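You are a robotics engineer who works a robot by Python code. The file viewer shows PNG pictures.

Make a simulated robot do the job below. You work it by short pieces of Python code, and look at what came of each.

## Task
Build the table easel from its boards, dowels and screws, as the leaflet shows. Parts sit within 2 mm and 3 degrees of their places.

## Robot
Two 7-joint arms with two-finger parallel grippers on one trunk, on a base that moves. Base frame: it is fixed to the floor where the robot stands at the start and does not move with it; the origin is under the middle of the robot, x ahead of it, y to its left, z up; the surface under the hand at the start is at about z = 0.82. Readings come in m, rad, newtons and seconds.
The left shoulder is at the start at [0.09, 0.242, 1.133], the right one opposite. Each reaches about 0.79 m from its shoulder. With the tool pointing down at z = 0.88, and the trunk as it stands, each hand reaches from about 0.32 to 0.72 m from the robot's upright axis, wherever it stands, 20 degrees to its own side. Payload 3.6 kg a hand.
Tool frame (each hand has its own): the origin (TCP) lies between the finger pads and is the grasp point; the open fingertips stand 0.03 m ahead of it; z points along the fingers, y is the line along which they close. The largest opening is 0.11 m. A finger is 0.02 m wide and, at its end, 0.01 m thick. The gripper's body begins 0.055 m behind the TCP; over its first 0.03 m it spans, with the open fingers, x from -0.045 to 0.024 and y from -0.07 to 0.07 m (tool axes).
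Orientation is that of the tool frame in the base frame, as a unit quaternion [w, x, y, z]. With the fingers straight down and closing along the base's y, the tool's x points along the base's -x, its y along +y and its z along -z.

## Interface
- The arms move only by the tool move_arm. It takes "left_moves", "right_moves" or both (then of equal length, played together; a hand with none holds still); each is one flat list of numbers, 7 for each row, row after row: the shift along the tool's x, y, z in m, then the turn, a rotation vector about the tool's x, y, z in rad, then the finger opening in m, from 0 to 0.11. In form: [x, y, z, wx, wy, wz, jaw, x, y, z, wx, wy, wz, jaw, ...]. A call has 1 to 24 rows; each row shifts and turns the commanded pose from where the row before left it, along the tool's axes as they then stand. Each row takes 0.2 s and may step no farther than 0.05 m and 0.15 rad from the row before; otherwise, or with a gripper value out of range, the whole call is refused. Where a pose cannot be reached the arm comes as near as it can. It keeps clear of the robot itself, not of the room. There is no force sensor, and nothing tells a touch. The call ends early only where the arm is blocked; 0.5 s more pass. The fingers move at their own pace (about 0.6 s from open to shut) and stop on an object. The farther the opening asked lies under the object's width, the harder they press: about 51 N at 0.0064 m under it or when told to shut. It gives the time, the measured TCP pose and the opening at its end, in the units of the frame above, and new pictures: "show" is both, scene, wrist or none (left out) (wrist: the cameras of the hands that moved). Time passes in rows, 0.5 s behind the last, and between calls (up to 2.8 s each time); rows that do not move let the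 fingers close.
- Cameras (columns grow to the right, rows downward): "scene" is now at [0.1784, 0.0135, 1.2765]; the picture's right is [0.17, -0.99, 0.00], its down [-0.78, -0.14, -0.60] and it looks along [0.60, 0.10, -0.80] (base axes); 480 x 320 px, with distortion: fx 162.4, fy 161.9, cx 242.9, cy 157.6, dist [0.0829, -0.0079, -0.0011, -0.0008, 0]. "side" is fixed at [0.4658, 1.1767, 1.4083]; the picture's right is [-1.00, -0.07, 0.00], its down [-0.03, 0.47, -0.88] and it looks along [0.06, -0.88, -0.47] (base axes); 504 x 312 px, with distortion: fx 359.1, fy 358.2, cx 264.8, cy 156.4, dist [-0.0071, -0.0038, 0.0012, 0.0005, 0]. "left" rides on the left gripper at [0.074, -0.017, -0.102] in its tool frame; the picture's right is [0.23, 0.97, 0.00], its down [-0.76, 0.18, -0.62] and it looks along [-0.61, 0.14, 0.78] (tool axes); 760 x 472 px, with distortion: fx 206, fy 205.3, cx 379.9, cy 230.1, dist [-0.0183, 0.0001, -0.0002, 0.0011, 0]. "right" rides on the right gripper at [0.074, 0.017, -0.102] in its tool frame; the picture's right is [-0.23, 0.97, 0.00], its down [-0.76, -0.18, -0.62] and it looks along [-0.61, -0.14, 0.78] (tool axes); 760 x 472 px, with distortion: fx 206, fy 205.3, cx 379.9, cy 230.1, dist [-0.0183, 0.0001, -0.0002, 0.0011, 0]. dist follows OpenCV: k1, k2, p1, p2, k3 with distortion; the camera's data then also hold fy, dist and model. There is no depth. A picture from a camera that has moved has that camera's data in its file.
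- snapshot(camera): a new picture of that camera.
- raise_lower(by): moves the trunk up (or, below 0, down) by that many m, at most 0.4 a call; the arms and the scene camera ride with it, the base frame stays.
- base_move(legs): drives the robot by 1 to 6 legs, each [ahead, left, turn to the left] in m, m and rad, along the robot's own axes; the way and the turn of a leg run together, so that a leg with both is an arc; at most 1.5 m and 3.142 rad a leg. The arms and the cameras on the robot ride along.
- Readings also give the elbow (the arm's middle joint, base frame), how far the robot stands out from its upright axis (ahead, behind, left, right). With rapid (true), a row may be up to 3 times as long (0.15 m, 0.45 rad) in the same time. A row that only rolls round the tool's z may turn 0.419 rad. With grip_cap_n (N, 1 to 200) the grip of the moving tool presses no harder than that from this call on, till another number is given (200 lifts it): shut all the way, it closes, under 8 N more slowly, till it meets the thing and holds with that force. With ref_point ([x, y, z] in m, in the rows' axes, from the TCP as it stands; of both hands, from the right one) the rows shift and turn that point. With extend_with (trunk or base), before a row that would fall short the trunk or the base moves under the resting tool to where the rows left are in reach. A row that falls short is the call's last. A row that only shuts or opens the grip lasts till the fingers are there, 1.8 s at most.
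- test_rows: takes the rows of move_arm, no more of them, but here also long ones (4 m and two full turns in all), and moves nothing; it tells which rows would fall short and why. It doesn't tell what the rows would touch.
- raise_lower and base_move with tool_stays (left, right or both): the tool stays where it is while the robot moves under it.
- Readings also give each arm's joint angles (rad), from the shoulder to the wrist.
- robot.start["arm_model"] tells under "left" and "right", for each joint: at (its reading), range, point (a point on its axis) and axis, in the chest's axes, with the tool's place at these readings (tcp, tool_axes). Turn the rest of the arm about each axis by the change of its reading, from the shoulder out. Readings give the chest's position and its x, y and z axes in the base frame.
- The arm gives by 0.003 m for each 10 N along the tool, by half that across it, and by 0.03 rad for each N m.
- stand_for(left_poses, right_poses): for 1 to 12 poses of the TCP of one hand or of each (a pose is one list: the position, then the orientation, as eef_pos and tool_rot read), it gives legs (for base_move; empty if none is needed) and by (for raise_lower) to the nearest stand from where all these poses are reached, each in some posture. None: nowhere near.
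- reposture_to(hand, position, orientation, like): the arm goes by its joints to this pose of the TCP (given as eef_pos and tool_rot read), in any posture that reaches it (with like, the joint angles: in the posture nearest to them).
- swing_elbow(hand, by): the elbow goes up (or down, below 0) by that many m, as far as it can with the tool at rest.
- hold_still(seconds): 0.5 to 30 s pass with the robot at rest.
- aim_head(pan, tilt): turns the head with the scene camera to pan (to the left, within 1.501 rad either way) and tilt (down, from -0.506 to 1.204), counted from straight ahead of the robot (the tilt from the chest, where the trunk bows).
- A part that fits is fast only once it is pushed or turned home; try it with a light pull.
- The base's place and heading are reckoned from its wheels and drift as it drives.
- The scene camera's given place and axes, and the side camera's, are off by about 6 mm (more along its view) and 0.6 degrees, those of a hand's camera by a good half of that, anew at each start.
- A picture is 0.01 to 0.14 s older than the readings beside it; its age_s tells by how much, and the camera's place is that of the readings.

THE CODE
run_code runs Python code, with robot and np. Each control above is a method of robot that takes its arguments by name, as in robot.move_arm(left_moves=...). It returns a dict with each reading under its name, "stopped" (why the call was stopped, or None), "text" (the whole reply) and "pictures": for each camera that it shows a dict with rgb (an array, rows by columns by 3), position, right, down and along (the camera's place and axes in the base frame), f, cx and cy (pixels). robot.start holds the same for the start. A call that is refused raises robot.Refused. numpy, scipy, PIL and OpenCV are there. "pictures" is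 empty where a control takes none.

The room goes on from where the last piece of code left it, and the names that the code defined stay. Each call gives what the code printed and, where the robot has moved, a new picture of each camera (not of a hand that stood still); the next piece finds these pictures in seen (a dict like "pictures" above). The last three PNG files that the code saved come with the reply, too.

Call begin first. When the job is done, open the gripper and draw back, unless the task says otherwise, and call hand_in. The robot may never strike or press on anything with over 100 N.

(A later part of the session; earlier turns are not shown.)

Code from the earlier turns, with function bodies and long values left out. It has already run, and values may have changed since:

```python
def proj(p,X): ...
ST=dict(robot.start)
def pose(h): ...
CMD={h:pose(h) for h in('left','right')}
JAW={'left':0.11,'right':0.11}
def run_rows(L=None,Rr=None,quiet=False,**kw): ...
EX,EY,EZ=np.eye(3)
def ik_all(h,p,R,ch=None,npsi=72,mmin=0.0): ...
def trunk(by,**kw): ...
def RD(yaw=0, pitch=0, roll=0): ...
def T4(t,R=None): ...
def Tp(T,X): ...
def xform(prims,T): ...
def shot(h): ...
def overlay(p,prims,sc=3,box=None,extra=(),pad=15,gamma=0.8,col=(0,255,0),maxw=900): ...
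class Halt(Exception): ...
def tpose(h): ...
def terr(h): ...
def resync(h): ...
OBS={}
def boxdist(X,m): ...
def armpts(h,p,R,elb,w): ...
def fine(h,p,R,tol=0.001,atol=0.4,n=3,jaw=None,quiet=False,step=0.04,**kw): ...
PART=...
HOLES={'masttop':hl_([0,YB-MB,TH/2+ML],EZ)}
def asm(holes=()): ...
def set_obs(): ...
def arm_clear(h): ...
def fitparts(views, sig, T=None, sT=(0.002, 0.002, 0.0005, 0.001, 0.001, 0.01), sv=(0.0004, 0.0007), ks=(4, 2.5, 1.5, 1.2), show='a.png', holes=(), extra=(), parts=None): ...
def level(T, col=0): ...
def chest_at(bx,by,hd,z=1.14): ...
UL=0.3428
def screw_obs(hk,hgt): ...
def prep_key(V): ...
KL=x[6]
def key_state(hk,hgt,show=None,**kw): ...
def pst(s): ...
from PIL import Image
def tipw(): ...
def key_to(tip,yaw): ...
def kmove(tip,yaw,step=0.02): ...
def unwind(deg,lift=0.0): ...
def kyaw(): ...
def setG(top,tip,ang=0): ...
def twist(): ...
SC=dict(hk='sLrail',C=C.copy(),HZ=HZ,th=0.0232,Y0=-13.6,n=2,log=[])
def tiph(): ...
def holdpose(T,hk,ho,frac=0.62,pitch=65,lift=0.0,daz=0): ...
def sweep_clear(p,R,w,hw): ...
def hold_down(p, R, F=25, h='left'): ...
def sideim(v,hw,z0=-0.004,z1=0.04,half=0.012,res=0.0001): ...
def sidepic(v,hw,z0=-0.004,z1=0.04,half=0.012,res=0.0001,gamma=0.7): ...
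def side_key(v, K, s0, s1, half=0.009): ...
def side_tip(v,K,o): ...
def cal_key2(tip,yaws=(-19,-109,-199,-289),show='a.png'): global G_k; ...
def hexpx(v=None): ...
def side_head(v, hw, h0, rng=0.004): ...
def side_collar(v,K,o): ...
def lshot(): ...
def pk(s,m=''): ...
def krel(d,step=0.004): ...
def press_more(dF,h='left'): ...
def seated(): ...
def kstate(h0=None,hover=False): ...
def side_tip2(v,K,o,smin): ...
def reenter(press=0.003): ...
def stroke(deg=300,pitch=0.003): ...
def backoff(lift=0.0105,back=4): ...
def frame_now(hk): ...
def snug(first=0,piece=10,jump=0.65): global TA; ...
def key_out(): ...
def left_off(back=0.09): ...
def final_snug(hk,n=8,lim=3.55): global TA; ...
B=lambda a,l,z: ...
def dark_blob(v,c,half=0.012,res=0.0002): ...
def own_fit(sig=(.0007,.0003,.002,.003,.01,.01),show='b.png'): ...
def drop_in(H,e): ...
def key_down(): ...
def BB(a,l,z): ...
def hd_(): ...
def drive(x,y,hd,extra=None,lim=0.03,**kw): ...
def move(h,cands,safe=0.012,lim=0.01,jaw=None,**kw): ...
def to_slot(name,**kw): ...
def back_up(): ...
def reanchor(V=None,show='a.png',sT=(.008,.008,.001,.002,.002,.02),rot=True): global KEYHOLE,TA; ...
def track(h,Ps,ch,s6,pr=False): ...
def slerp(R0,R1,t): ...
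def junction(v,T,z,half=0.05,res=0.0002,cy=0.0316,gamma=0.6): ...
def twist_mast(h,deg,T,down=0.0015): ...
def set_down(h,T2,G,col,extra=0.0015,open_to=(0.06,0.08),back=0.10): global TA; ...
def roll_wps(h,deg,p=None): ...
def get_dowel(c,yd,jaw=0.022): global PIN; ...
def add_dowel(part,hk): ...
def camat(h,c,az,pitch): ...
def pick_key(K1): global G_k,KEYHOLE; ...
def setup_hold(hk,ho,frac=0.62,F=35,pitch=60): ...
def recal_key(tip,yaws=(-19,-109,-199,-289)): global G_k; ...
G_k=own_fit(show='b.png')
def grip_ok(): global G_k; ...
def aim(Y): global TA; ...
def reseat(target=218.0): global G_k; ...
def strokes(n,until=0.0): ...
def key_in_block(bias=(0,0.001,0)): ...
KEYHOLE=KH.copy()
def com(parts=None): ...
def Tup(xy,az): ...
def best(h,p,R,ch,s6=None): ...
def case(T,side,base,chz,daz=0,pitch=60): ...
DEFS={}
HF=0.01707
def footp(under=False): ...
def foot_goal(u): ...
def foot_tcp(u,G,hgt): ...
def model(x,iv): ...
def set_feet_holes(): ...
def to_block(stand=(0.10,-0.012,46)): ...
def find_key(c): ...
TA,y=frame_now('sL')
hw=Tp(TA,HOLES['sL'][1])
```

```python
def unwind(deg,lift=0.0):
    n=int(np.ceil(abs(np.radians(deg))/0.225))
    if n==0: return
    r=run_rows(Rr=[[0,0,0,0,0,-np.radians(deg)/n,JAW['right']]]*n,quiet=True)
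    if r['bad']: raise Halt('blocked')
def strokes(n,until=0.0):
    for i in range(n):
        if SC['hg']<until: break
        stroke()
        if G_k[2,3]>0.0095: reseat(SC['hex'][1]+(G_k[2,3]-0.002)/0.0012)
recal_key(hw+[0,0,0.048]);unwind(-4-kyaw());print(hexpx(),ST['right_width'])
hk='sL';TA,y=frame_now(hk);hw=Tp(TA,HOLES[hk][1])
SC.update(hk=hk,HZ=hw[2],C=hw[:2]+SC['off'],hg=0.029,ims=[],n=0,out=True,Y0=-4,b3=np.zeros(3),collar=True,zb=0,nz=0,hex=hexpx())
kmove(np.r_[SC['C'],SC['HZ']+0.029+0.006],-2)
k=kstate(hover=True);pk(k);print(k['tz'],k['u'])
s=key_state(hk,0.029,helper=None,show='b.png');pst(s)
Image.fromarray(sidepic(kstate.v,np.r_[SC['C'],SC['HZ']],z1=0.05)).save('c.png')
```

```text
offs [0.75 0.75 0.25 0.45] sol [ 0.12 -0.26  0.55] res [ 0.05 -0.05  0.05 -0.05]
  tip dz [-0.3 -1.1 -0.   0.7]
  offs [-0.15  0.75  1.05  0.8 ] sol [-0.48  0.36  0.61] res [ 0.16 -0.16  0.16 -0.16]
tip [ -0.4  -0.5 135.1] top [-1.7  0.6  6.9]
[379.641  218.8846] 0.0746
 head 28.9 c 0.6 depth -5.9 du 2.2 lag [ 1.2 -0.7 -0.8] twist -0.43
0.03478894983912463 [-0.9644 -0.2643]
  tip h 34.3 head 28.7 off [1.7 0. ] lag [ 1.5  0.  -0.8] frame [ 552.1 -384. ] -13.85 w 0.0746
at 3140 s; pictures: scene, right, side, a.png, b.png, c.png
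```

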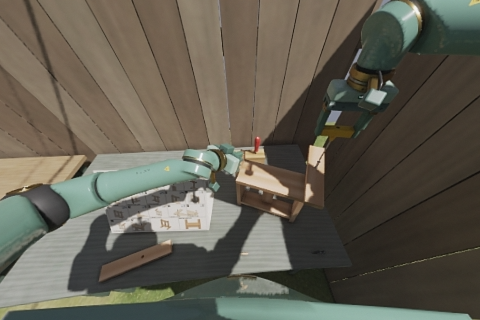

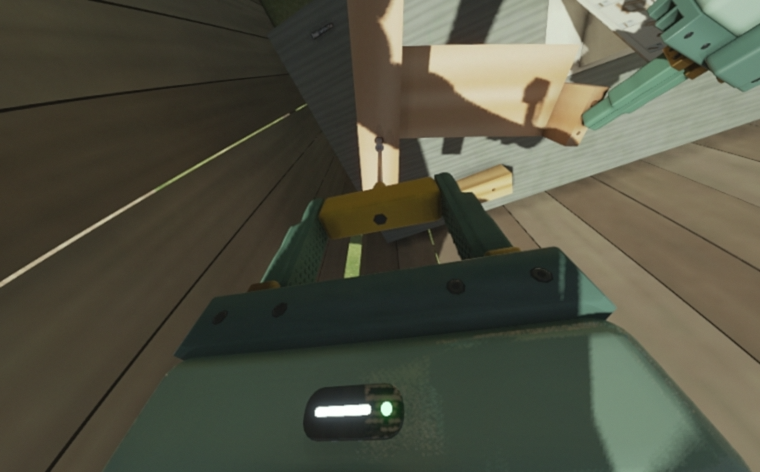

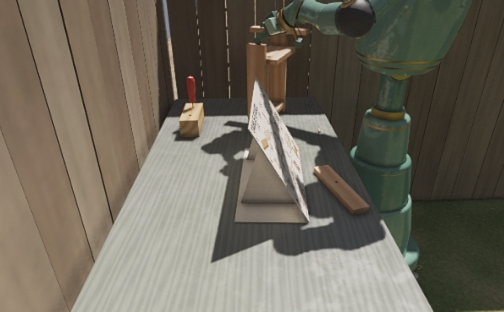

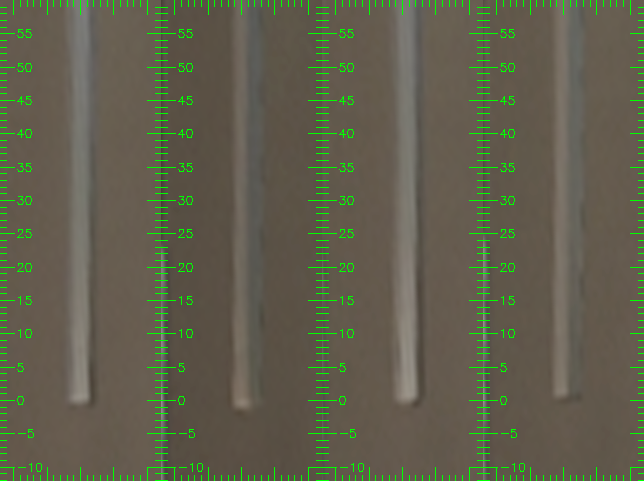

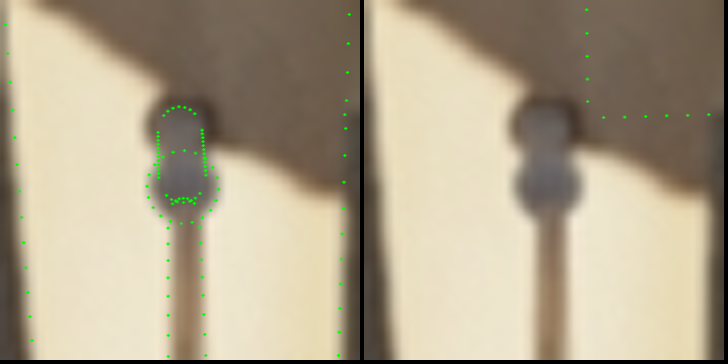

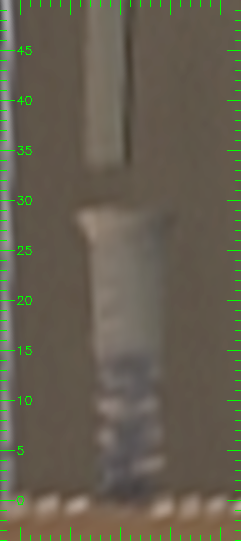

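```python
COL=0.0876;SC['b3']=np.array([-0.0015,-0.0003,0.001])
try:
    strokes(2)
except Halt as e: print('HALT',e)
V=[shot('right'),lshot()];prep_key(V);T=fitparts(V,{'fL':(.0003,.0003,.0003,.002,.002,.02)},sT=(.002,.002,.001,.01,.01,.01),sv=(0.0008,0.001),show=None)
```

```text
stroke 1 tries 0/0/2 deg 284 from 28.9 frame [ 552.2 -384. ] -13.90 b [-1.5  0.   0.8] | head 26.8 c 0.4 depth 4.0 du 0.4 lag [ 0.6 -1.   2.7] twist 0.07
   miss head 27.0 c 0.0 depth 1.1 du 1.3 lag [ 0.9 -0.7  4.2] twist -0.24
stroke 2 tries 1/0/0 deg 300 from 26.8 frame [ 551.5 -383.8] -13.74 b [-0.3  0.   0.2] | head 24.2 c 0.2 depth 4.4 du 0.8 lag [-0.2 -0.1  4. ] twist -0.03
 fit: pts [(199, 255), (185, 209)] med px 0.20
  frame [0.4 0.4 0.1] [-0.1  -0.15 -0.17] sd [0.6 0.6 0.5]
   fL [0.23 0.1  0.46] [ 0.04 -0.05  0.15] sd [0.22 0.19 0.13] [0.08 0.11 0.08]
at 3169 s; pictures: scene, right, side, a.png
```

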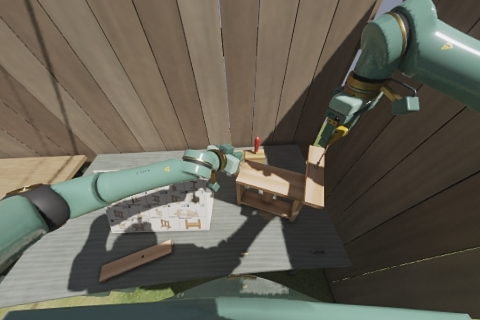

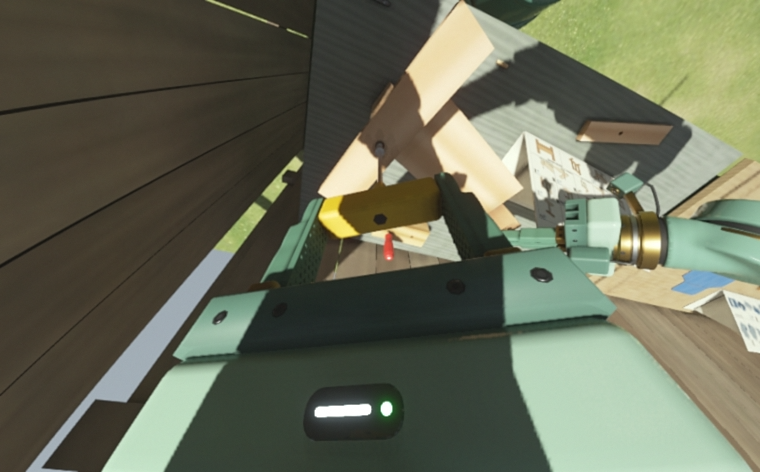

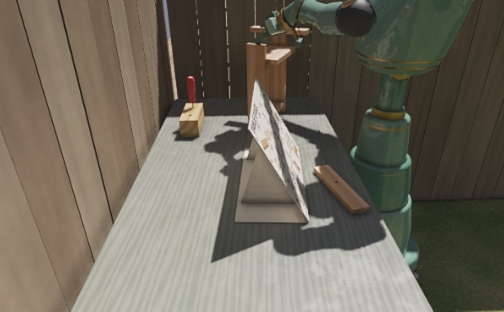

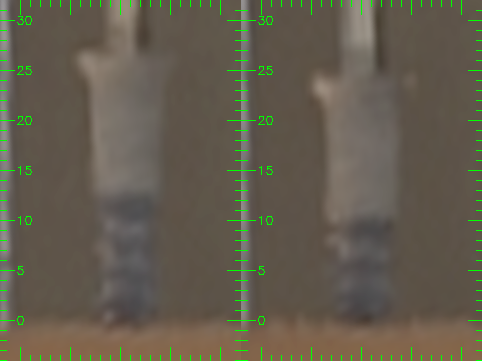

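```python
COL=0.0867
try:
    strokes(4)
except Halt as e: print('HALT',e)
```

```text
stroke 3 tries 0/0/0 deg 300 from 24.1 frame [ 553.1 -383.4] -13.82 b [-0.4 -0.   0.7] | head 22.0 c 1.4 depth 5.2 du -0.9 lag [-0.7  0.7  1.8] twist -0.09
   miss head 21.8 c 0.8 depth 0.8 du 1.6 lag [ 0.3 -0.1  7.2] twist -0.46
stroke 4 tries 1/0/0 deg 300 from 22.1 frame [ 551.9 -384.1] -13.91 b [-0.2  0.5 -1.3] | head 19.6 c 0.6 depth 4.4 du 0.4 lag [-0.4 -1.4  5.2] twist 0.51
   miss head 19.3 c 3.0 depth 0.6 du 4.9 lag [-0.7 -1.1  7.9] twist -0.24
   miss head 19.8 c 0.8 depth 0.7 du 1.0 lag [-0.5 -1.3  8. ] twist -0.20
stroke 5 tries 2/0/0 deg 300 from 20.0 frame [ 551.9 -383.4] -13.92 b [ 0.9  0.5 -1.8] | head 17.3 c 1.6 depth 4.3 du 0.5 lag [-2.5 -0.7  5. ] twist 0.65
stroke 6 tries 0/1/0 deg 300 from 17.3 frame [ 551.8 -382.9] -13.88 b [ 0.3  0.1 -1.7] | head 14.5 c 2.4 depth 4.0 du 0.5 lag [ 0.2 -1.   4.1] twist 0.36
at 3243 s; pictures: scene, right, side, a.png
```

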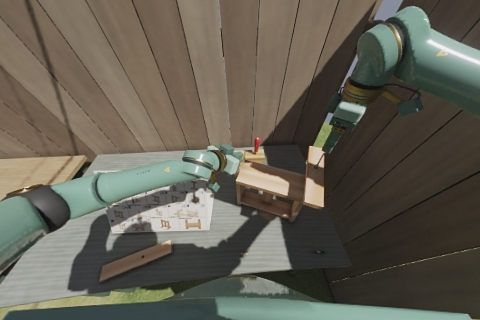

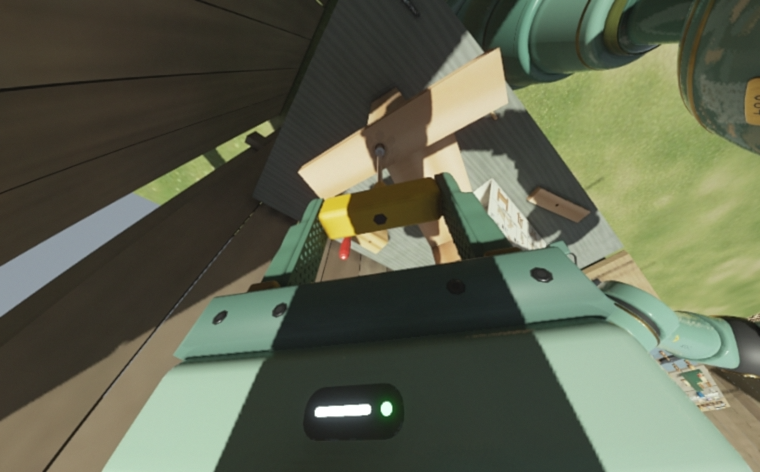

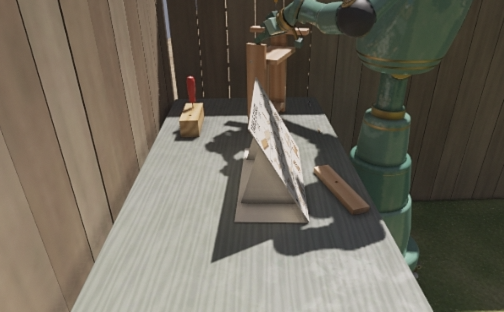

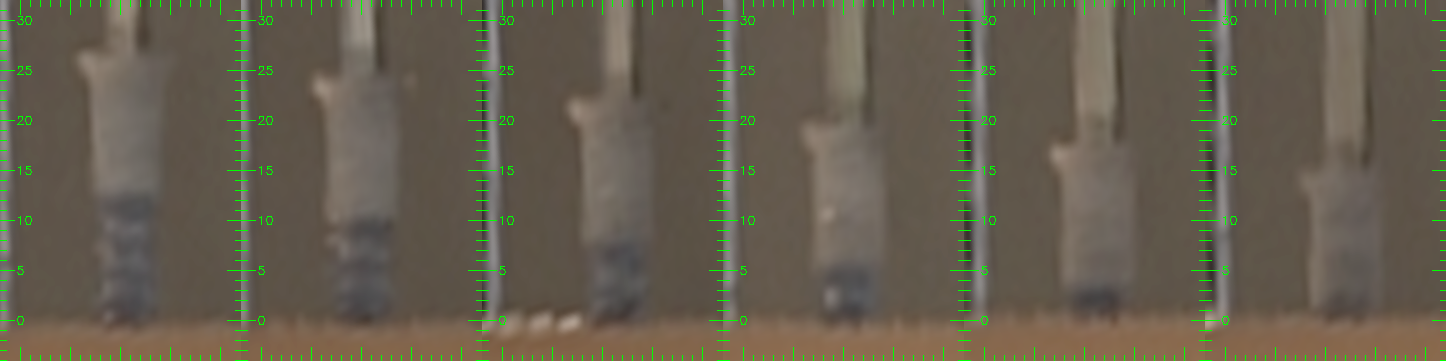

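```python
SC['off']=np.array([0.0,-0.0002]);COL=0.0862
try:
    backoff();press_more(16);strokes(4)
except Halt as e: print('HALT',e)
V=[shot('right'),lshot()];prep_key(V);T=fitparts(V,{'fL':(.0003,.0003,.0003,.002,.002,.02)},sT=(.002,.002,.001,.01,.01,.01),sv=(0.0008,0.001),show=None)
```

```text
left lag [-2.2  0.2  8.8]
stroke 7 tries 0/0/0 deg 300 from 14.9 frame [ 552.3 -384. ] -14.01 b [ 0.3 -0.  -2.1] | head 15.8 c -1.0 depth 7.3 du -2.3 lag [-1.2 -0.1  4.8] twist 0.87
HALT stroke did not bite
 fit: pts [(294, 336), (186, 207)] med px 0.13
  frame [-1.3  0.4  0.6] [-0.07 -0.04  0.17] sd [0.6 0.6 0.5]
   fL [ 0.17 -0.32  0.32] [ 0.05 -0.06  0.17] sd [0.23 0.2  0.14] [0.08 0.11 0.09]
at 3257 s; pictures: scene, right, side, a.png
```

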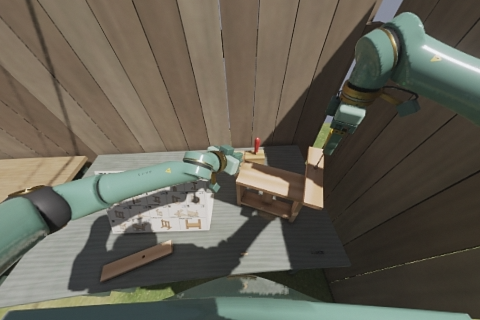

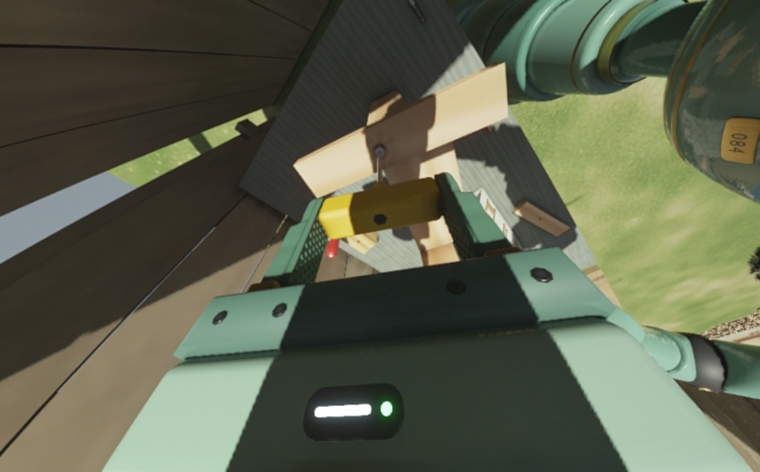

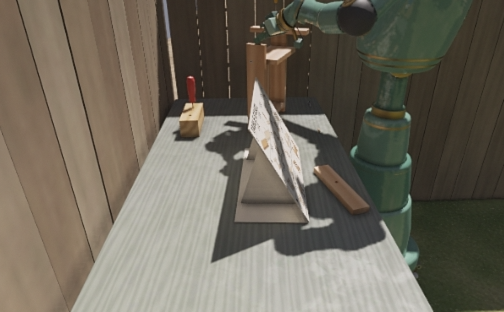

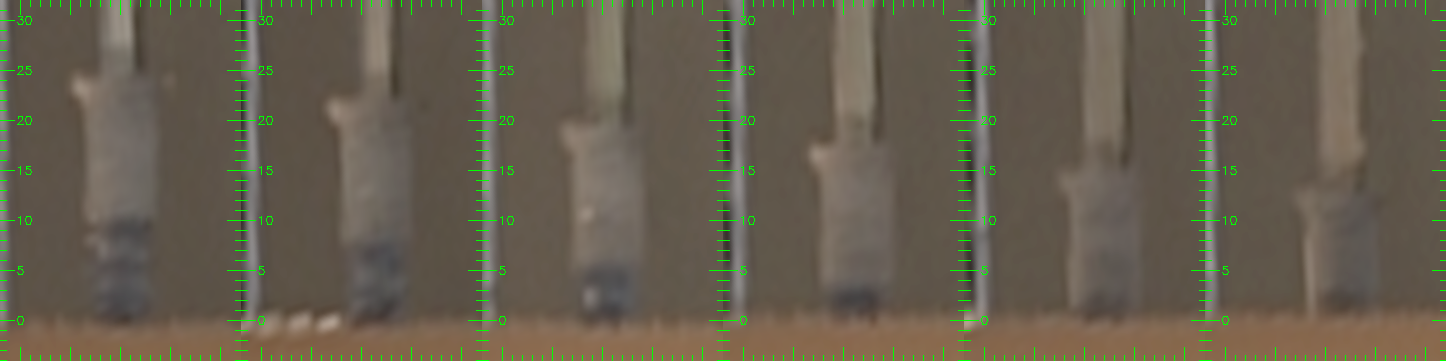

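```python
src=DEFS['kstate'][-1][1].replace("else: h,c=side_head(v,hw,h,0.002)","else:\n        h1,c=side_head(v,hw,h,0.0008);h=h+np.clip(h1-h,-0.0005,0.0005)")
exec(src)
src=DEFS['stroke'][-1][1].replace("k=kstate(exp+0.0007);SC['hg']=k['h']","k=kstate(exp);SC['hg']=0.5*(k['h']+exp)");exec(src)
SC['hg']=0.0124
k=kstate();pk(k);SC['cp']=k['kp']
try:
    strokes(3)
except Halt as e: print('HALT',e)
```

```text
head 12.8 c 1.8 depth 4.5 du 0.4 lag [-1.2 -0.1  4.8] twist 0.87
  KEY SLID 4.0 mm [379.6429 215.7   ]
stroke 8 tries 0/1/0 deg 275 from 12.9 frame [ 551.4 -383.2] -13.90 b [-0.  -0.6 -2.7] | head 10.2 c 1.2 depth 3.7 du 0.5 lag [0.3 1.3 4.7] twist 0.67
  reseated [379.8    224.2429] 0.0753
stroke 9 tries 0/0/0 deg 300 from 10.2 frame [ 552.1 -383.4] -13.91 b [ 0.  -0.5 -3.6] | head 7.5 c 1.4 depth 3.6 du 0.9 lag [0.2 0.2 7.3] twist 1.25
stroke 10 tries 0/0/0 deg 300 from 7.1 frame [ 551.6 -384. ] -14.02 b [-0.1 -0.2 -4.6] | head 4.6 c 0.1 depth 3.5 du -0.7 lag [-0.1  0.5  8.4] twist 1.54
at 3300 s; pictures: scene, right, side, a.png
```

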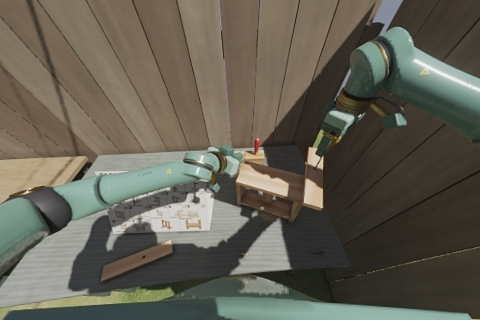

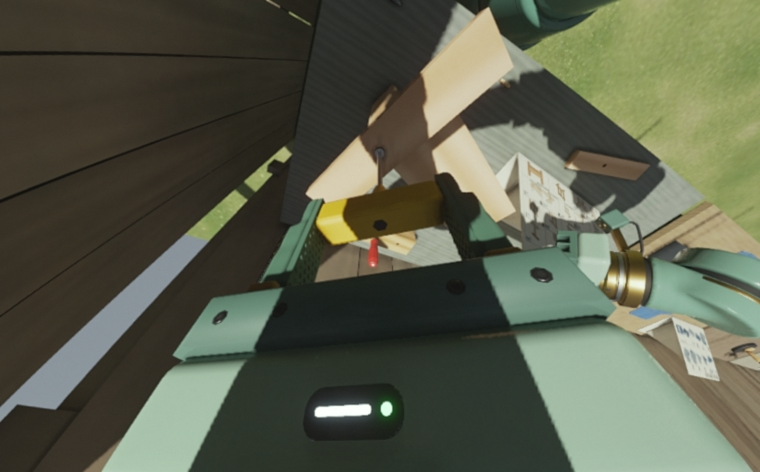

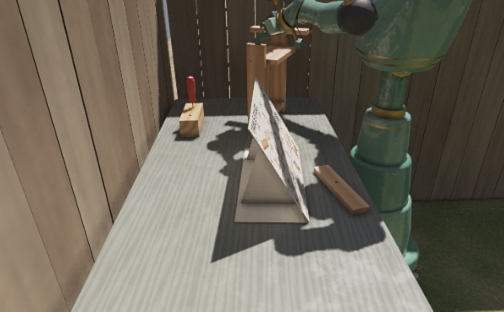

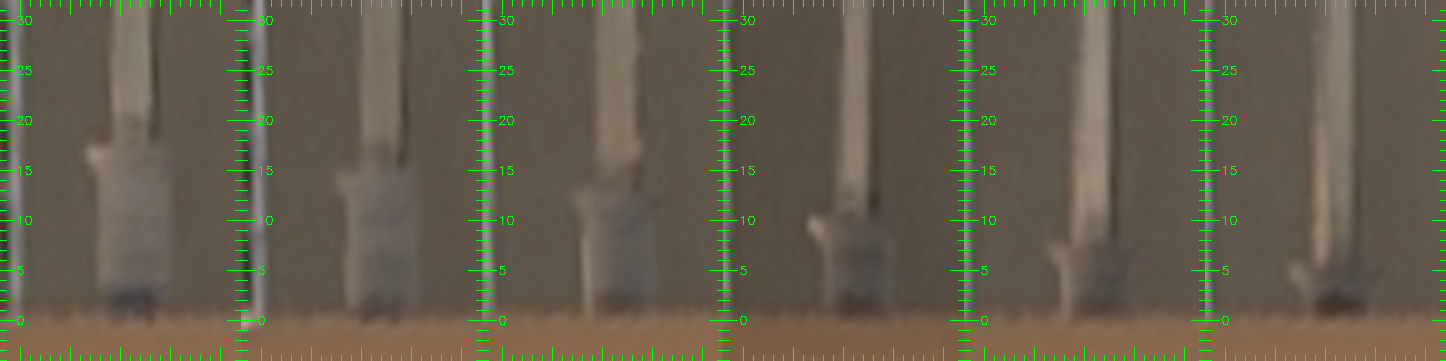

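```python
SC['hg']=0.0049
try:
    strokes(1);backoff();press_more(8);snug(150)
except Halt as e: print('HALT',e)
print(SC['hg'],kyaw())
```

```text
stroke 11 tries 0/1/0 deg 300 from 4.9 frame [ 550.8 -384.3] -14.00 b [ 1.   0.6 -4.3] | head 2.4 c -0.2 depth 3.6 du -0.1 lag [-1.9 -0.7  6.8] twist 1.77
  left lag [-2.1  0.9 10. ]
in 0 0 0 yaw -5
  yaw -155 head~1.1 tz -2.6 twist 1.95 frame -14.18
  yaw -165 head~1.1 tz -2.7 twist 1.51 frame -14.17
  yaw -175 head~1.0 tz -2.4 twist 1.80 frame -14.15
  yaw -185 head~0.9 tz -2.2 twist 1.90 frame -14.12
  yaw -195 head~0.8 tz -2.8 twist 1.57 frame -14.23
  yaw -205 head~0.7 tz -2.9 twist 1.76 frame -14.23
  yaw -215 head~0.6 tz -3.1 twist 1.78 frame -14.32
  yaw -225 head~0.6 tz -3.1 twist 1.60 frame -14.26
  yaw -235 head~0.5 tz -3.3 twist 1.96 frame -14.34
  yaw -245 head~0.4 tz -3.3 twist 1.40 frame -14.18
  yaw -255 head~0.3 tz -3.5 twist 1.74 frame -14.10
  yaw -265 head~0.2 tz -3.7 twist 1.60 frame -14.14
  yaw -275 head~0.1 tz -3.5 twist 1.66 frame -14.20
  yaw -285 head~0.1 tz -4.2 twist 1.57 frame -14.24
  yaw -295 head~-0.0 tz -3.6 twist 1.83 frame -14.30
  yaw -305 head~-0.1 tz -3.8 twist 1.55 frame -14.29
  yaw -315 head~-0.2 tz -3.7 twist 1.47 frame -14.26
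  yaw -325 head~-0.3 tz -3.5 twist 1.50 frame -14.32
-0.00026666666666666684 -325.34155536238023
at 3338 s; pictures: scene, right, side, a.png
```

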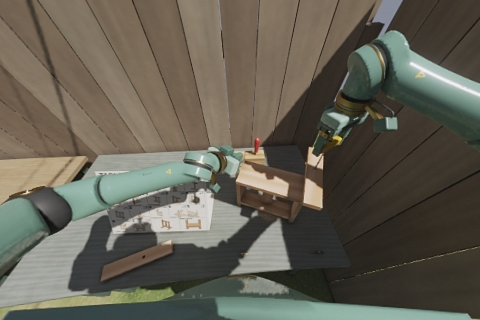

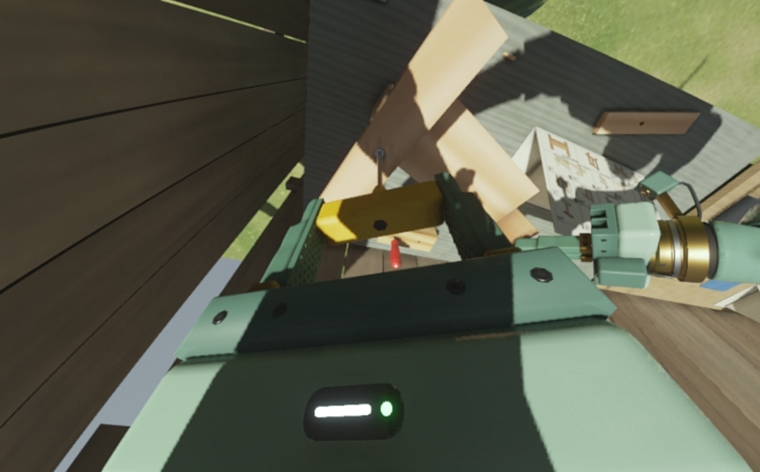

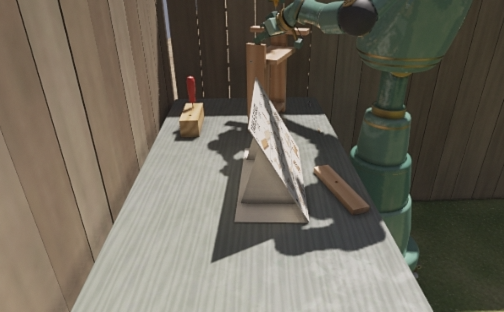

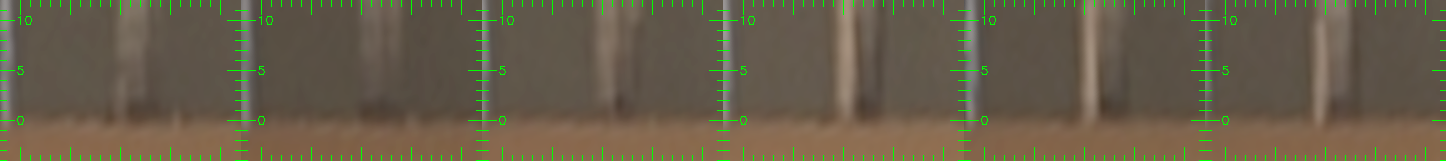

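```python
SC['hg']=0.0001
try:
    snug(0,8,cap=160)
except Halt as e: print('HALT',e)
print(SC['hg'],kyaw())
```

```text
KEY SLID 3.9 mm [379.6974 221.1184]
in 0 0 0 yaw -20
  yaw -28 head~0.0 tz -2.5 twist 2.02 frame -14.19
  yaw -36 head~-0.0 tz -2.3 twist 2.71 frame -14.22
-3.3333333333333335e-05 -36.34402521531311
at 3348 s; pictures: scene, right, side, a.png
```

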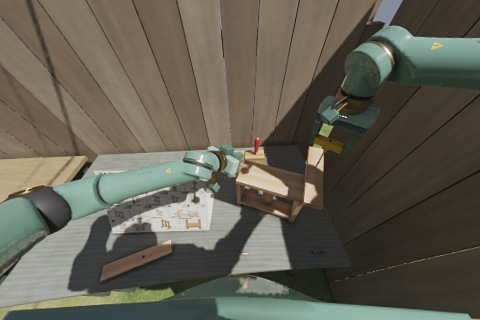

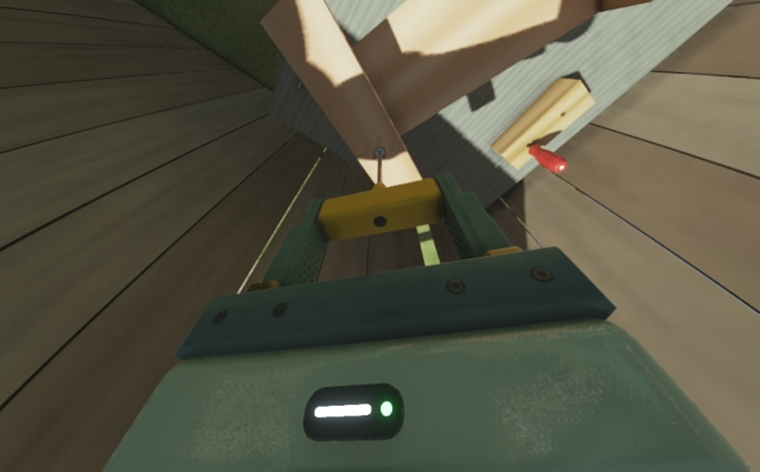

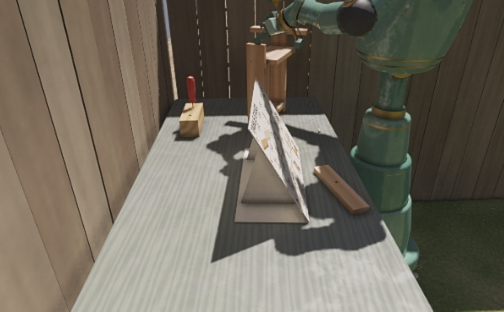

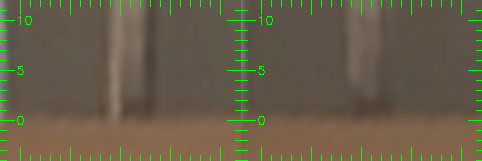

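```python
try:
    krel([0,0,-0.003]);final_snug('sL',n=6,lim=3.3)
except Halt as e: print('HALT',e)
print(terr('right'),terr('left'))
```

```text
turned 4 twist 2.95 frame -0.17 0.0749
turned 8 twist 3.28 frame -0.06 0.0749
turned 12 twist 3.61 frame 0.07 0.0749
(array([-1.5,  1.5, 13.2]), array([-0.78, -0.23,  3.61])) (array([-3.2,  1.7,  9.1]), array([-0.77, -1.2 , -0.42]))
at 3351 s; pictures: scene, right, side
```

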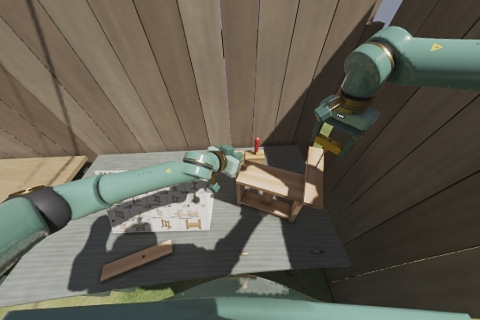

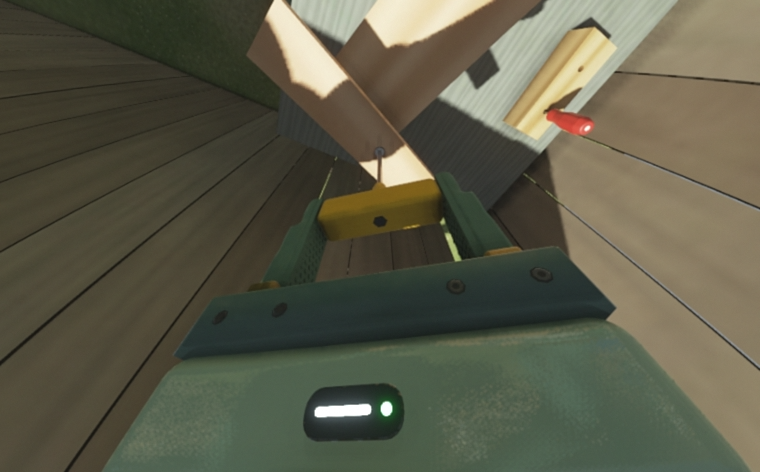

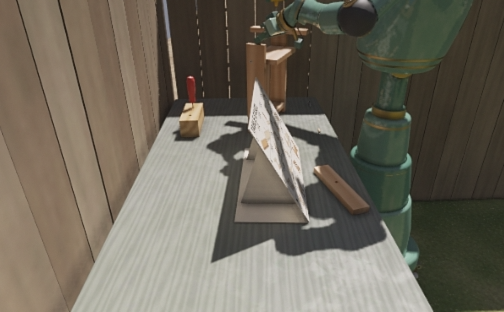

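```python
try:
    key_out();left_off(0.03);screw_obs('sL',0)
    move('left',[[(CMD['left'][0]+[0,0,0.05],None)]]);resync('left')
    V=[shot('right'),shot('left')];prep_key(V);T=fitparts(V,{'fL':(.0005,.0005,.0005,.002,.002,.02)},sT=(.002,.002,.001,.01,.01,.01),sv=(0.0008,0.001),holes=('dR','pdR'));TA=level(T,2);set_obs();print(TA.round(4))
except Halt as e: print('HALT',e)
```

```text
left at [ 0.5532 -0.0978  1.2078] [ 0.881  0.641 -1.311  2.046  0.59  -1.098  1.203] elb [0.3006, 0.2481, 1.3077] clear 0.183 asm w 0.0001
ok, clearance 0.066
left at [ 0.5541 -0.0996  1.2581] [ 0.988  0.648 -1.283  2.117  0.75  -1.215  1.232] elb [0.3161, 0.25, 1.3349] clear 0.217 asm w 0.0001
 fit: pts [(180, 205), (300, 308)] med px 0.20
  frame [ 0.1  0.  -0. ] [ 0.02  0.1  -0.09] sd [0.6 0.6 0.5]
   fL [ 0.35  0.05 -0.09] [-0.06 -0.15  0.13] sd [0.38 0.25 0.22] [0.08 0.1  0.1 ]
[[ 0.2461  0.9692 -0.      0.5462]
 [ 0.9692 -0.2461  0.     -0.2475]
 [-0.     -0.     -1.      1.1031]
 [ 0.      0.      0.      1.    ]]
at 3357 s; pictures: scene, right, left, side, a.png
```

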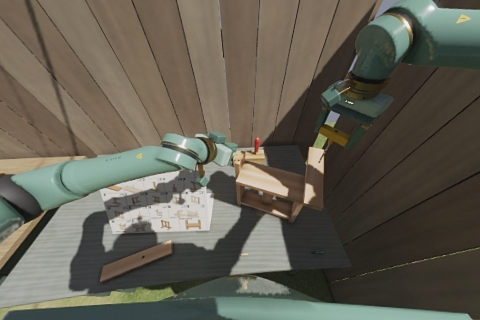

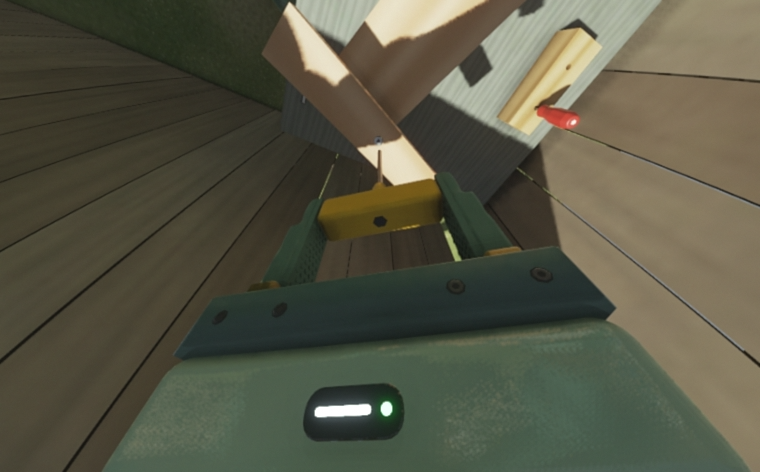

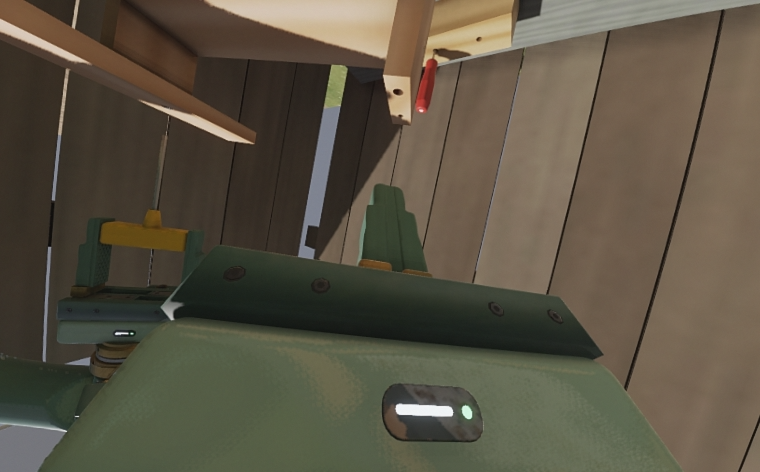

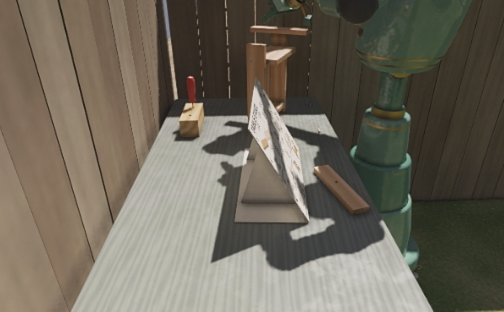

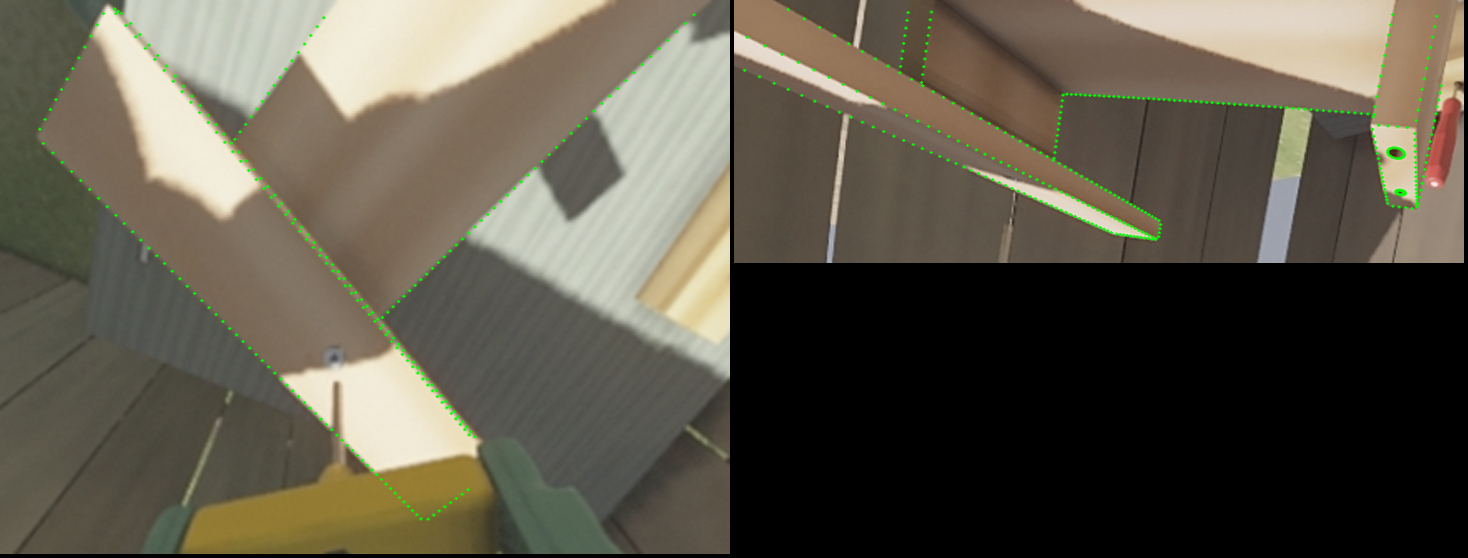

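```python
goalR=foot_goal('uR');VF=xform(footp()[:1],TA@goalR)+[('box',T4(Tp(TA@goalR,[HF,0,0.024])),(0.01,0.01,0.03))]
def eval_stand(b_,chz,zs=(0.956,1.04)):
    ch=chest_at(*b_,chz);S=ch[0]+ch[1]@np.array([0.0194,-0.2417,0]);out=[]
    for z in zs:
        p=np.r_[KEYHOLE[:2],z];R=RD(-82,0);W=p-0.19*R[:,2];t=np.linspace(0,1,14)[:,None];o=[]
        for x in ik_all('right',p,R,ch,npsi=36):
            if x[1][5]<=0 or x[0]<0.15: continue
            X=np.vstack([x[2]+t*(W-x[2]),S+t*(x[2]-S)]);r=np.r_[0.06,[0.048]*13,[0.055]*14]
            c1=(np.min([boxdist(X,m) for m in VF+OBS['asm']],0)-r).min();c2=(np.min([boxdist(X,m) for m in OBS['leaflet']],0)-r).min()
            ax=(W-S)/np.linalg.norm(W-S);e=x[2]-S;e-=ax*(e@ax);o.append((round(np.degrees(np.arcsin(e[2]/np.linalg.norm(e)))),'R' if e[1]<0 else 'L',round(c1,3),round(c2,3)))
        out.append((round(np.linalg.norm(W-S),3),sorted(set(x for x in o if x[1]=='R' and x[0]>-25))[::2]))
    return out
for b_,chz in(((0.10,-0.012,46),1.31),((0.09,0.06,58),1.33),((0.085,0.11,68),1.33),((0.085,0.11,68),1.37),((0.08,0.15,70),1.31)):
    print(b_,chz);[print('   ',o[0],[(a,float(c),float(d)) for a,_,c,d in o[1]]) for o in eval_stand(b_,chz)]
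print([ (k,ST[k]) for k in ST if 'stands' in k or 'out' in k])
```

```text
(0.1, -0.012, 46) 1.31
    0.586 [(-16, -0.049, 0.177), (3, -0.038, 0.188), (22, -0.026, 0.194), (41, -0.015, 0.196)]
    0.568 [(-20, 0.003, 0.215), (0, 0.022, 0.232), (19, 0.038, 0.242)]
(0.09, 0.06, 58) 1.33
    0.58 [(-17, -0.044, 0.143), (2, -0.034, 0.163), (21, -0.019, 0.177), (40, -0.007, 0.184)]
    0.559 [(-23, -0.014, 0.177), (-3, 0.016, 0.206), (16, 0.039, 0.225), (36, 0.053, 0.237), (55, 0.065, 0.243), (73, 0.072, 0.243)]
(0.085, 0.11, 68) 1.33
    0.587 [(-17, -0.027, 0.101), (2, -0.015, 0.122), (21, -0.005, 0.139), (39, 0.004, 0.151), (57, 0.015, 0.157)]
    0.566 [(-15, -0.011, 0.151), (5, 0.017, 0.181), (24, 0.045, 0.201), (44, 0.059, 0.214), (63, 0.069, 0.221), (79, 0.077, 0.222)]
(0.085, 0.11, 68) 1.37
    0.602 [(-21, 0.014, 0.109), (-3, 0.014, 0.113), (16, 0.015, 0.117), (34, 0.016, 0.12), (51, 0.018, 0.122), (65, 0.02, 0.122)]
    0.576 [(-24, 0.001, 0.151), (-4, 0.022, 0.18), (25, 0.051, 0.214), (44, 0.063, 0.225), (62, 0.071, 0.231), (75, 0.078, 0.231)]
(0.08, 0.15, 70) 1.31
    0.597 [(-16, 0.007, 0.072), (3, 0.012, 0.085), (22, 0.016, 0.097), (41, 0.02, 0.106), (59, 0.025, 0.112), (73, 0.032, 0.115)]
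    0.58 [(-15, 0.008, 0.12), (5, 0.023, 0.146), (25, 0.043, 0.168), (44, 0.056, 0.183), (64, 0.066, 0.191), (81, 0.073, 0.194)]
[('stands out', [0.494, 0.308, 0.476, 0.528]), ("right joints allow a turn about the tool's z of", [5.411, -1.047]), ('left hand out of reach, approached as far as the arm can', 'row 11 (row 11: joint 4 at its end (1 is at the shoulder); short by 0.019 m and 0.035 rad)'), ("left joints allow a turn about the tool's z of", [5.585, -2.618]), ('right hand out of reach, approached as far as the arm can', 'row 5 (row 5: joint 5 at its end (1 is at the shoulder); short by 0.009 m and 0.052 rad)')]
at 3357 s; pictures: none, as the robot has not moved
```

```python
_asm=OBS['asm']
for xy_,az_ in(((0.577,-0.32),-14),((0.575,-0.32),-22),((0.575,-0.335),-14)):
    Tn=Tup(xy_,az_);OBS['asm']=[m for m in xform(asm(),Tn) if m[0]=='box'];VF=xform(footp()[:1],Tn@goalR)+[('box',T4(Tp(Tn@goalR,[HF,0,0.024])),(0.01,0.01,0.03))]
    print(xy_,az_,Tp(Tn,HOLES['dR'][1]).round(3))
    for b_,chz in(((0.09,0.06,58),1.33),((0.085,0.11,66),1.32)):
        o=eval_stand(b_,chz,zs=(0.956,))[0];print('   key',b_,chz,o[0],[(a,float(c)) for a,_,c,d in o[1]])
    for b_ in((0.125,-0.30,6),(0.13,-0.31,0),(0.135,-0.33,6)): print('   screw',b_,case(Tn,1,b_,1.47,0,56))
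OBS['asm']=_asm
```

```text
(0.577, -0.32) -14 [ 0.581 -0.186  1.164]
   key (0.09, 0.06, 58) 1.33 0.58 [(-17, -0.028), (2, -0.011), (21, 0.008), (40, 0.034)]
   key (0.085, 0.11, 66) 1.32 0.583 [(-21, 0.005), (-1, 0.012), (18, 0.032), (36, 0.055), (54, 0.068)]
   screw (0.125, -0.3, 6) ('mL 0.23 mR 0.26 reachL 0.450 reachR 0.569 gap 0.073', array([ 0.9, -0.2, -1.5,  1.7,  0.5, -1.9,  1.9]), array([ 1.6, -0.1, -1.5,  0.9, -2.2,  2. ,  0.1]))
   screw (0.13, -0.31, 0) ('mL 0.34 mR 0.01 reachL 0.426 reachR 0.593 gap 0.069', array([ 0.9, -0.1, -1.5,  1.8,  0.6, -2. ,  2. ]), array([ 1.7, -0.4, -1.5,  0.6, -2.2,  2. , -0.1]))
   screw (0.135, -0.33, 6) ('mL 0.33 mR 0.15 reachL 0.422 reachR 0.580 gap 0.081', array([ 0.9, -0.1, -1.6,  1.8,  0.6, -1.9,  2. ]), array([ 1.7, -0.2, -1.6,  0.7, -2.1,  2. ,  0.1]))
(0.575, -0.32) -22 [ 0.598 -0.188  1.164]
   key (0.09, 0.06, 58) 1.33 0.58 [(-17, -0.03), (2, -0.004), (21, 0.016), (40, 0.039)]
   key (0.085, 0.11, 66) 1.32 0.583 [(-21, -0.004), (-1, 0.006), (18, 0.028), (36, 0.054), (54, 0.077)]
   screw (0.125, -0.3, 6) ('mL 0.33 mR 0.25 reachL 0.421 reachR 0.577 gap 0.085', array([ 0.9, -0.1, -1.6,  1.8,  0.5, -1.8,  1.8]), array([ 1.6, -0.2, -1.5,  0.8, -2.2,  2. ,  0. ]))
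   screw (0.13, -0.31, 0) (True, False)
   screw (0.135, -0.33, 6) ('mL 0.42 mR 0.13 reachL 0.393 reachR 0.588 gap 0.092', array([ 0.9,  0. , -1.6,  1.9,  0.5, -1.8,  1.8]), array([ 1.7, -0.3, -1.6,  0.6, -2.1,  2. ,  0. ]))
(0.575, -0.335) -14 [ 0.579 -0.201  1.164]
   key (0.09, 0.06, 58) 1.33 0.58 [(-17, -0.02), (2, 0.001), (21, 0.018), (40, 0.044)]
   key (0.085, 0.11, 66) 1.32 0.583 [(-21, 0.019), (-1, 0.024), (18, 0.043), (36, 0.067), (54, 0.082)]
   screw (0.125, -0.3, 6) ('mL 0.18 mR 0.33 reachL 0.460 reachR 0.559 gap 0.075', array([ 0.9, -0.2, -1.5,  1.6,  0.5, -1.8,  1.9]), array([ 1.7, -0.1, -1.6,  1. , -2.2,  2. ,  0.1]))
   screw (0.13, -0.31, 0) ('mL 0.30 mR 0.11 reachL 0.437 reachR 0.583 gap 0.073', array([ 0.9, -0.1, -1.5,  1.7,  0.6, -2. ,  2. ]), array([ 1.7, -0.3, -1.6,  0.7, -2.1,  2. , -0. ]))
   screw (0.135, -0.33, 6) ('mL 0.28 mR 0.23 reachL 0.432 reachR 0.569 gap 0.075', array([ 0.9, -0.1, -1.6,  1.7,  0.5, -1.9,  1.9]), array([ 1.6, -0.2, -1.5,  0.9, -2.2,  2.1,  0.1]))
at 3357 s; pictures: none, as the robot has not moved
```

```python
try:
    krel([0,0,0.07],0.03);unwind(-130-kyaw());resync('right');grip_ok()
    move('right',[[key_to(BB(0.47,-0.25,1.29),-130)]]);resync('right')
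    move('left',[[(CMD['left'][0]+[0,0.03,0.1],None),(BB(0.47,0.10,1.45),RD(hd_()-35,50))]],jaw=0.06);resync('left')
    drive(0.085,0.11,66,extra=tipw()[None]);grip_ok()
    move('right',[[key_to([0.70,0.15,1.27],-82),key_to([0.80,-0.02,1.26],-82)]]);resync('right')
    trunk(1.32-ST['chest position'][2]);resync('left');resync('right');print(tipw())
    move('right',[[key_to(KEYHOLE+[-0.01,0.02,0.14],-82),key_to(KEYHOLE+[0,0,0.04],-82)]],safe=0.003,lim=0.003);resync('right');grip_ok()
    v=shot('right');H,dia=dark_blob(v,KEYHOLE);print(KEYHOLE,H,dia,tipw())
    Image.fromarray(overlay(v,[('hole',H,EZ,0.0044)],sc=10,box=(345,115,415,175))).save('a.png')
except Halt as e: print('HALT',e)
```

```text
ok, clearance 0.153
right at [ 0.587  -0.3817  1.4215] [ 1.95   0.738 -1.676  1.555 -2.058  2.15  -0.719] elb [0.3876, -0.5838, 1.5608] clear 0.153 fenceR w 0.0749
ok, clearance 0.102
left at [ 0.5597 -0.0345  1.4492] [ 1.478  0.777 -1.105  2.11   1.59  -1.506  1.15 ] elb [0.3263, 0.2824, 1.4612] clear 0.373 leaflet w 0.0601
  drive clearance 0.108 asm
base [0.081, 0.1121, 1.194] None {}
ok, clearance 0.19
right at [ 0.7984 -0.0164  1.3917] [ 1.447  1.972 -1.183  1.408 -2.44   2.332 -1.936] elb [0.5543, -0.156, 1.507] clear 0.218 fenceB w 0.0749
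chest [0.0895, 0.1283, 1.3211] [-0.434, 0.329] None {}
[ 0.7999 -0.0205  1.1003]
ok, clearance 0.072
right at [ 0.8569 -0.0955  1.0602] [ 0.901  1.869 -1.627  0.951 -1.29   1.307 -1.967] elb [0.5863, -0.1012, 1.3589] clear 0.118 asm w 0.0749
[ 0.8589 -0.0972  0.8878] [ 0.8602 -0.0911  0.8878] 0.009111268754500254 [ 0.8592 -0.0974  0.9279]
at 3379 s; pictures: scene, right, left, side, a.png
```

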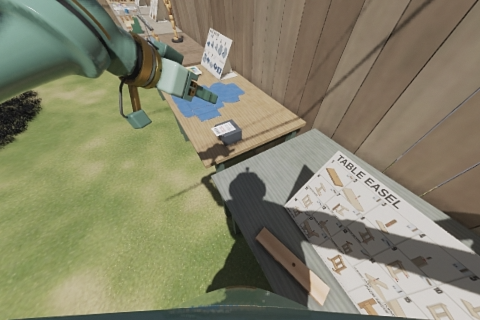

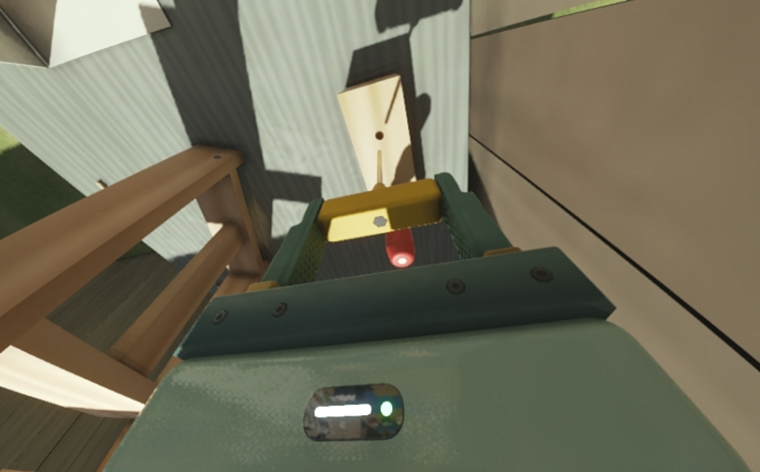

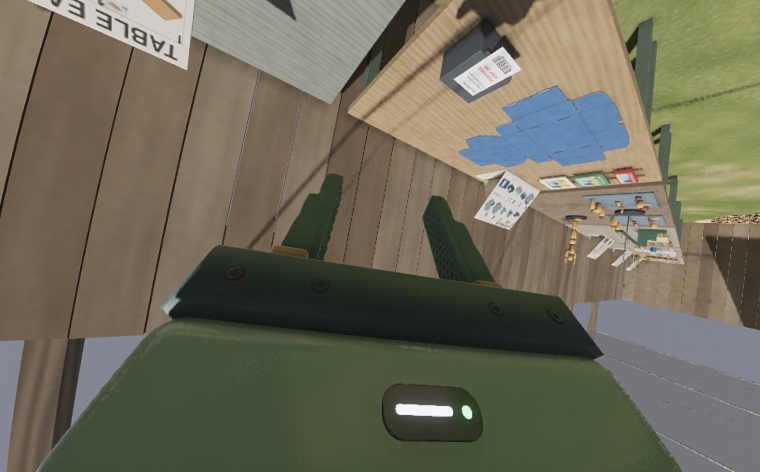

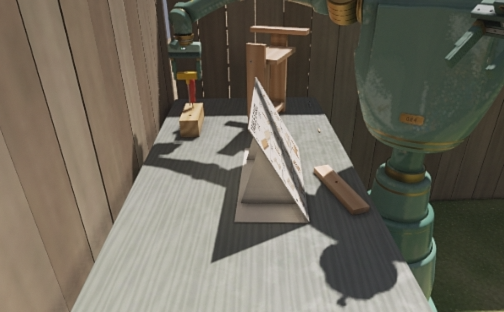

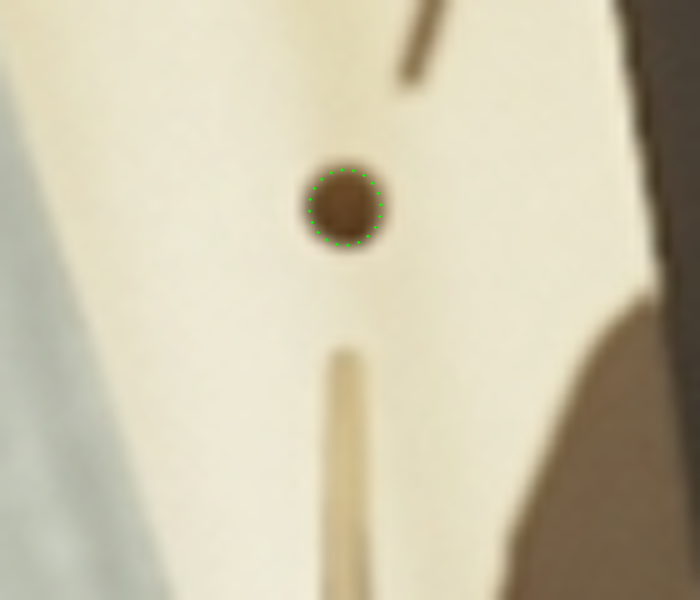

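```python
print(proj(v,tipw()),G_k[:3,3],Tp(G_k,[0,0,-KL]))
G_k=own_fit(sig=(.0005,.0003,.0005,.004,.01,.01))
KEYHOLE=H.copy()
KH,z,e=key_in_block();print(tipw(),hexpx(),ST['right_elbow'],arm_clear('right'))
X,r,lab=armpts('right',*pose('right'),np.array(ST['right_elbow']),0.075)
for Tn in(TA,Tup((0.575,-0.34),-14)): print((boxdist(X,xform(footp()[:1],Tn@goalR)[0])-r).min())
```

```text
[378.951  151.2886] [-0.0017  0.0006  0.0045] [-0.0004 -0.0005  0.1326]
  key fit [ 0.6 -0.3  0.1 -2.7 -4.3  0. ] tip [ -0.3  -0.6 132.7] top [-1.1  0.2  4.5] hex [379.6333 221.0833]
hole [ 0.8597 -0.0915  0.8878] dia 8.9 tip-hole [ 0.4  0.3 31.2]
hole [ 0.8615 -0.0912  0.8878] dia 8.6 tip-hole [-0.5  0.7 18.3]
[(0.003, [-1.9, 1.5, -2.0]), (-0.002, [-1.9, 1.8, 1.2]), (-0.005, [-1.9, 1.8, 4.2])]
[ 0.8596 -0.0885  0.887 ] [379.6379 221.069 ] [0.5992, -0.0838, 1.3363] (0.09891062192550555, 'asm')
0.0504039896349692
0.1056473098105291
at 3383 s; pictures: scene, right, side, b.png
```

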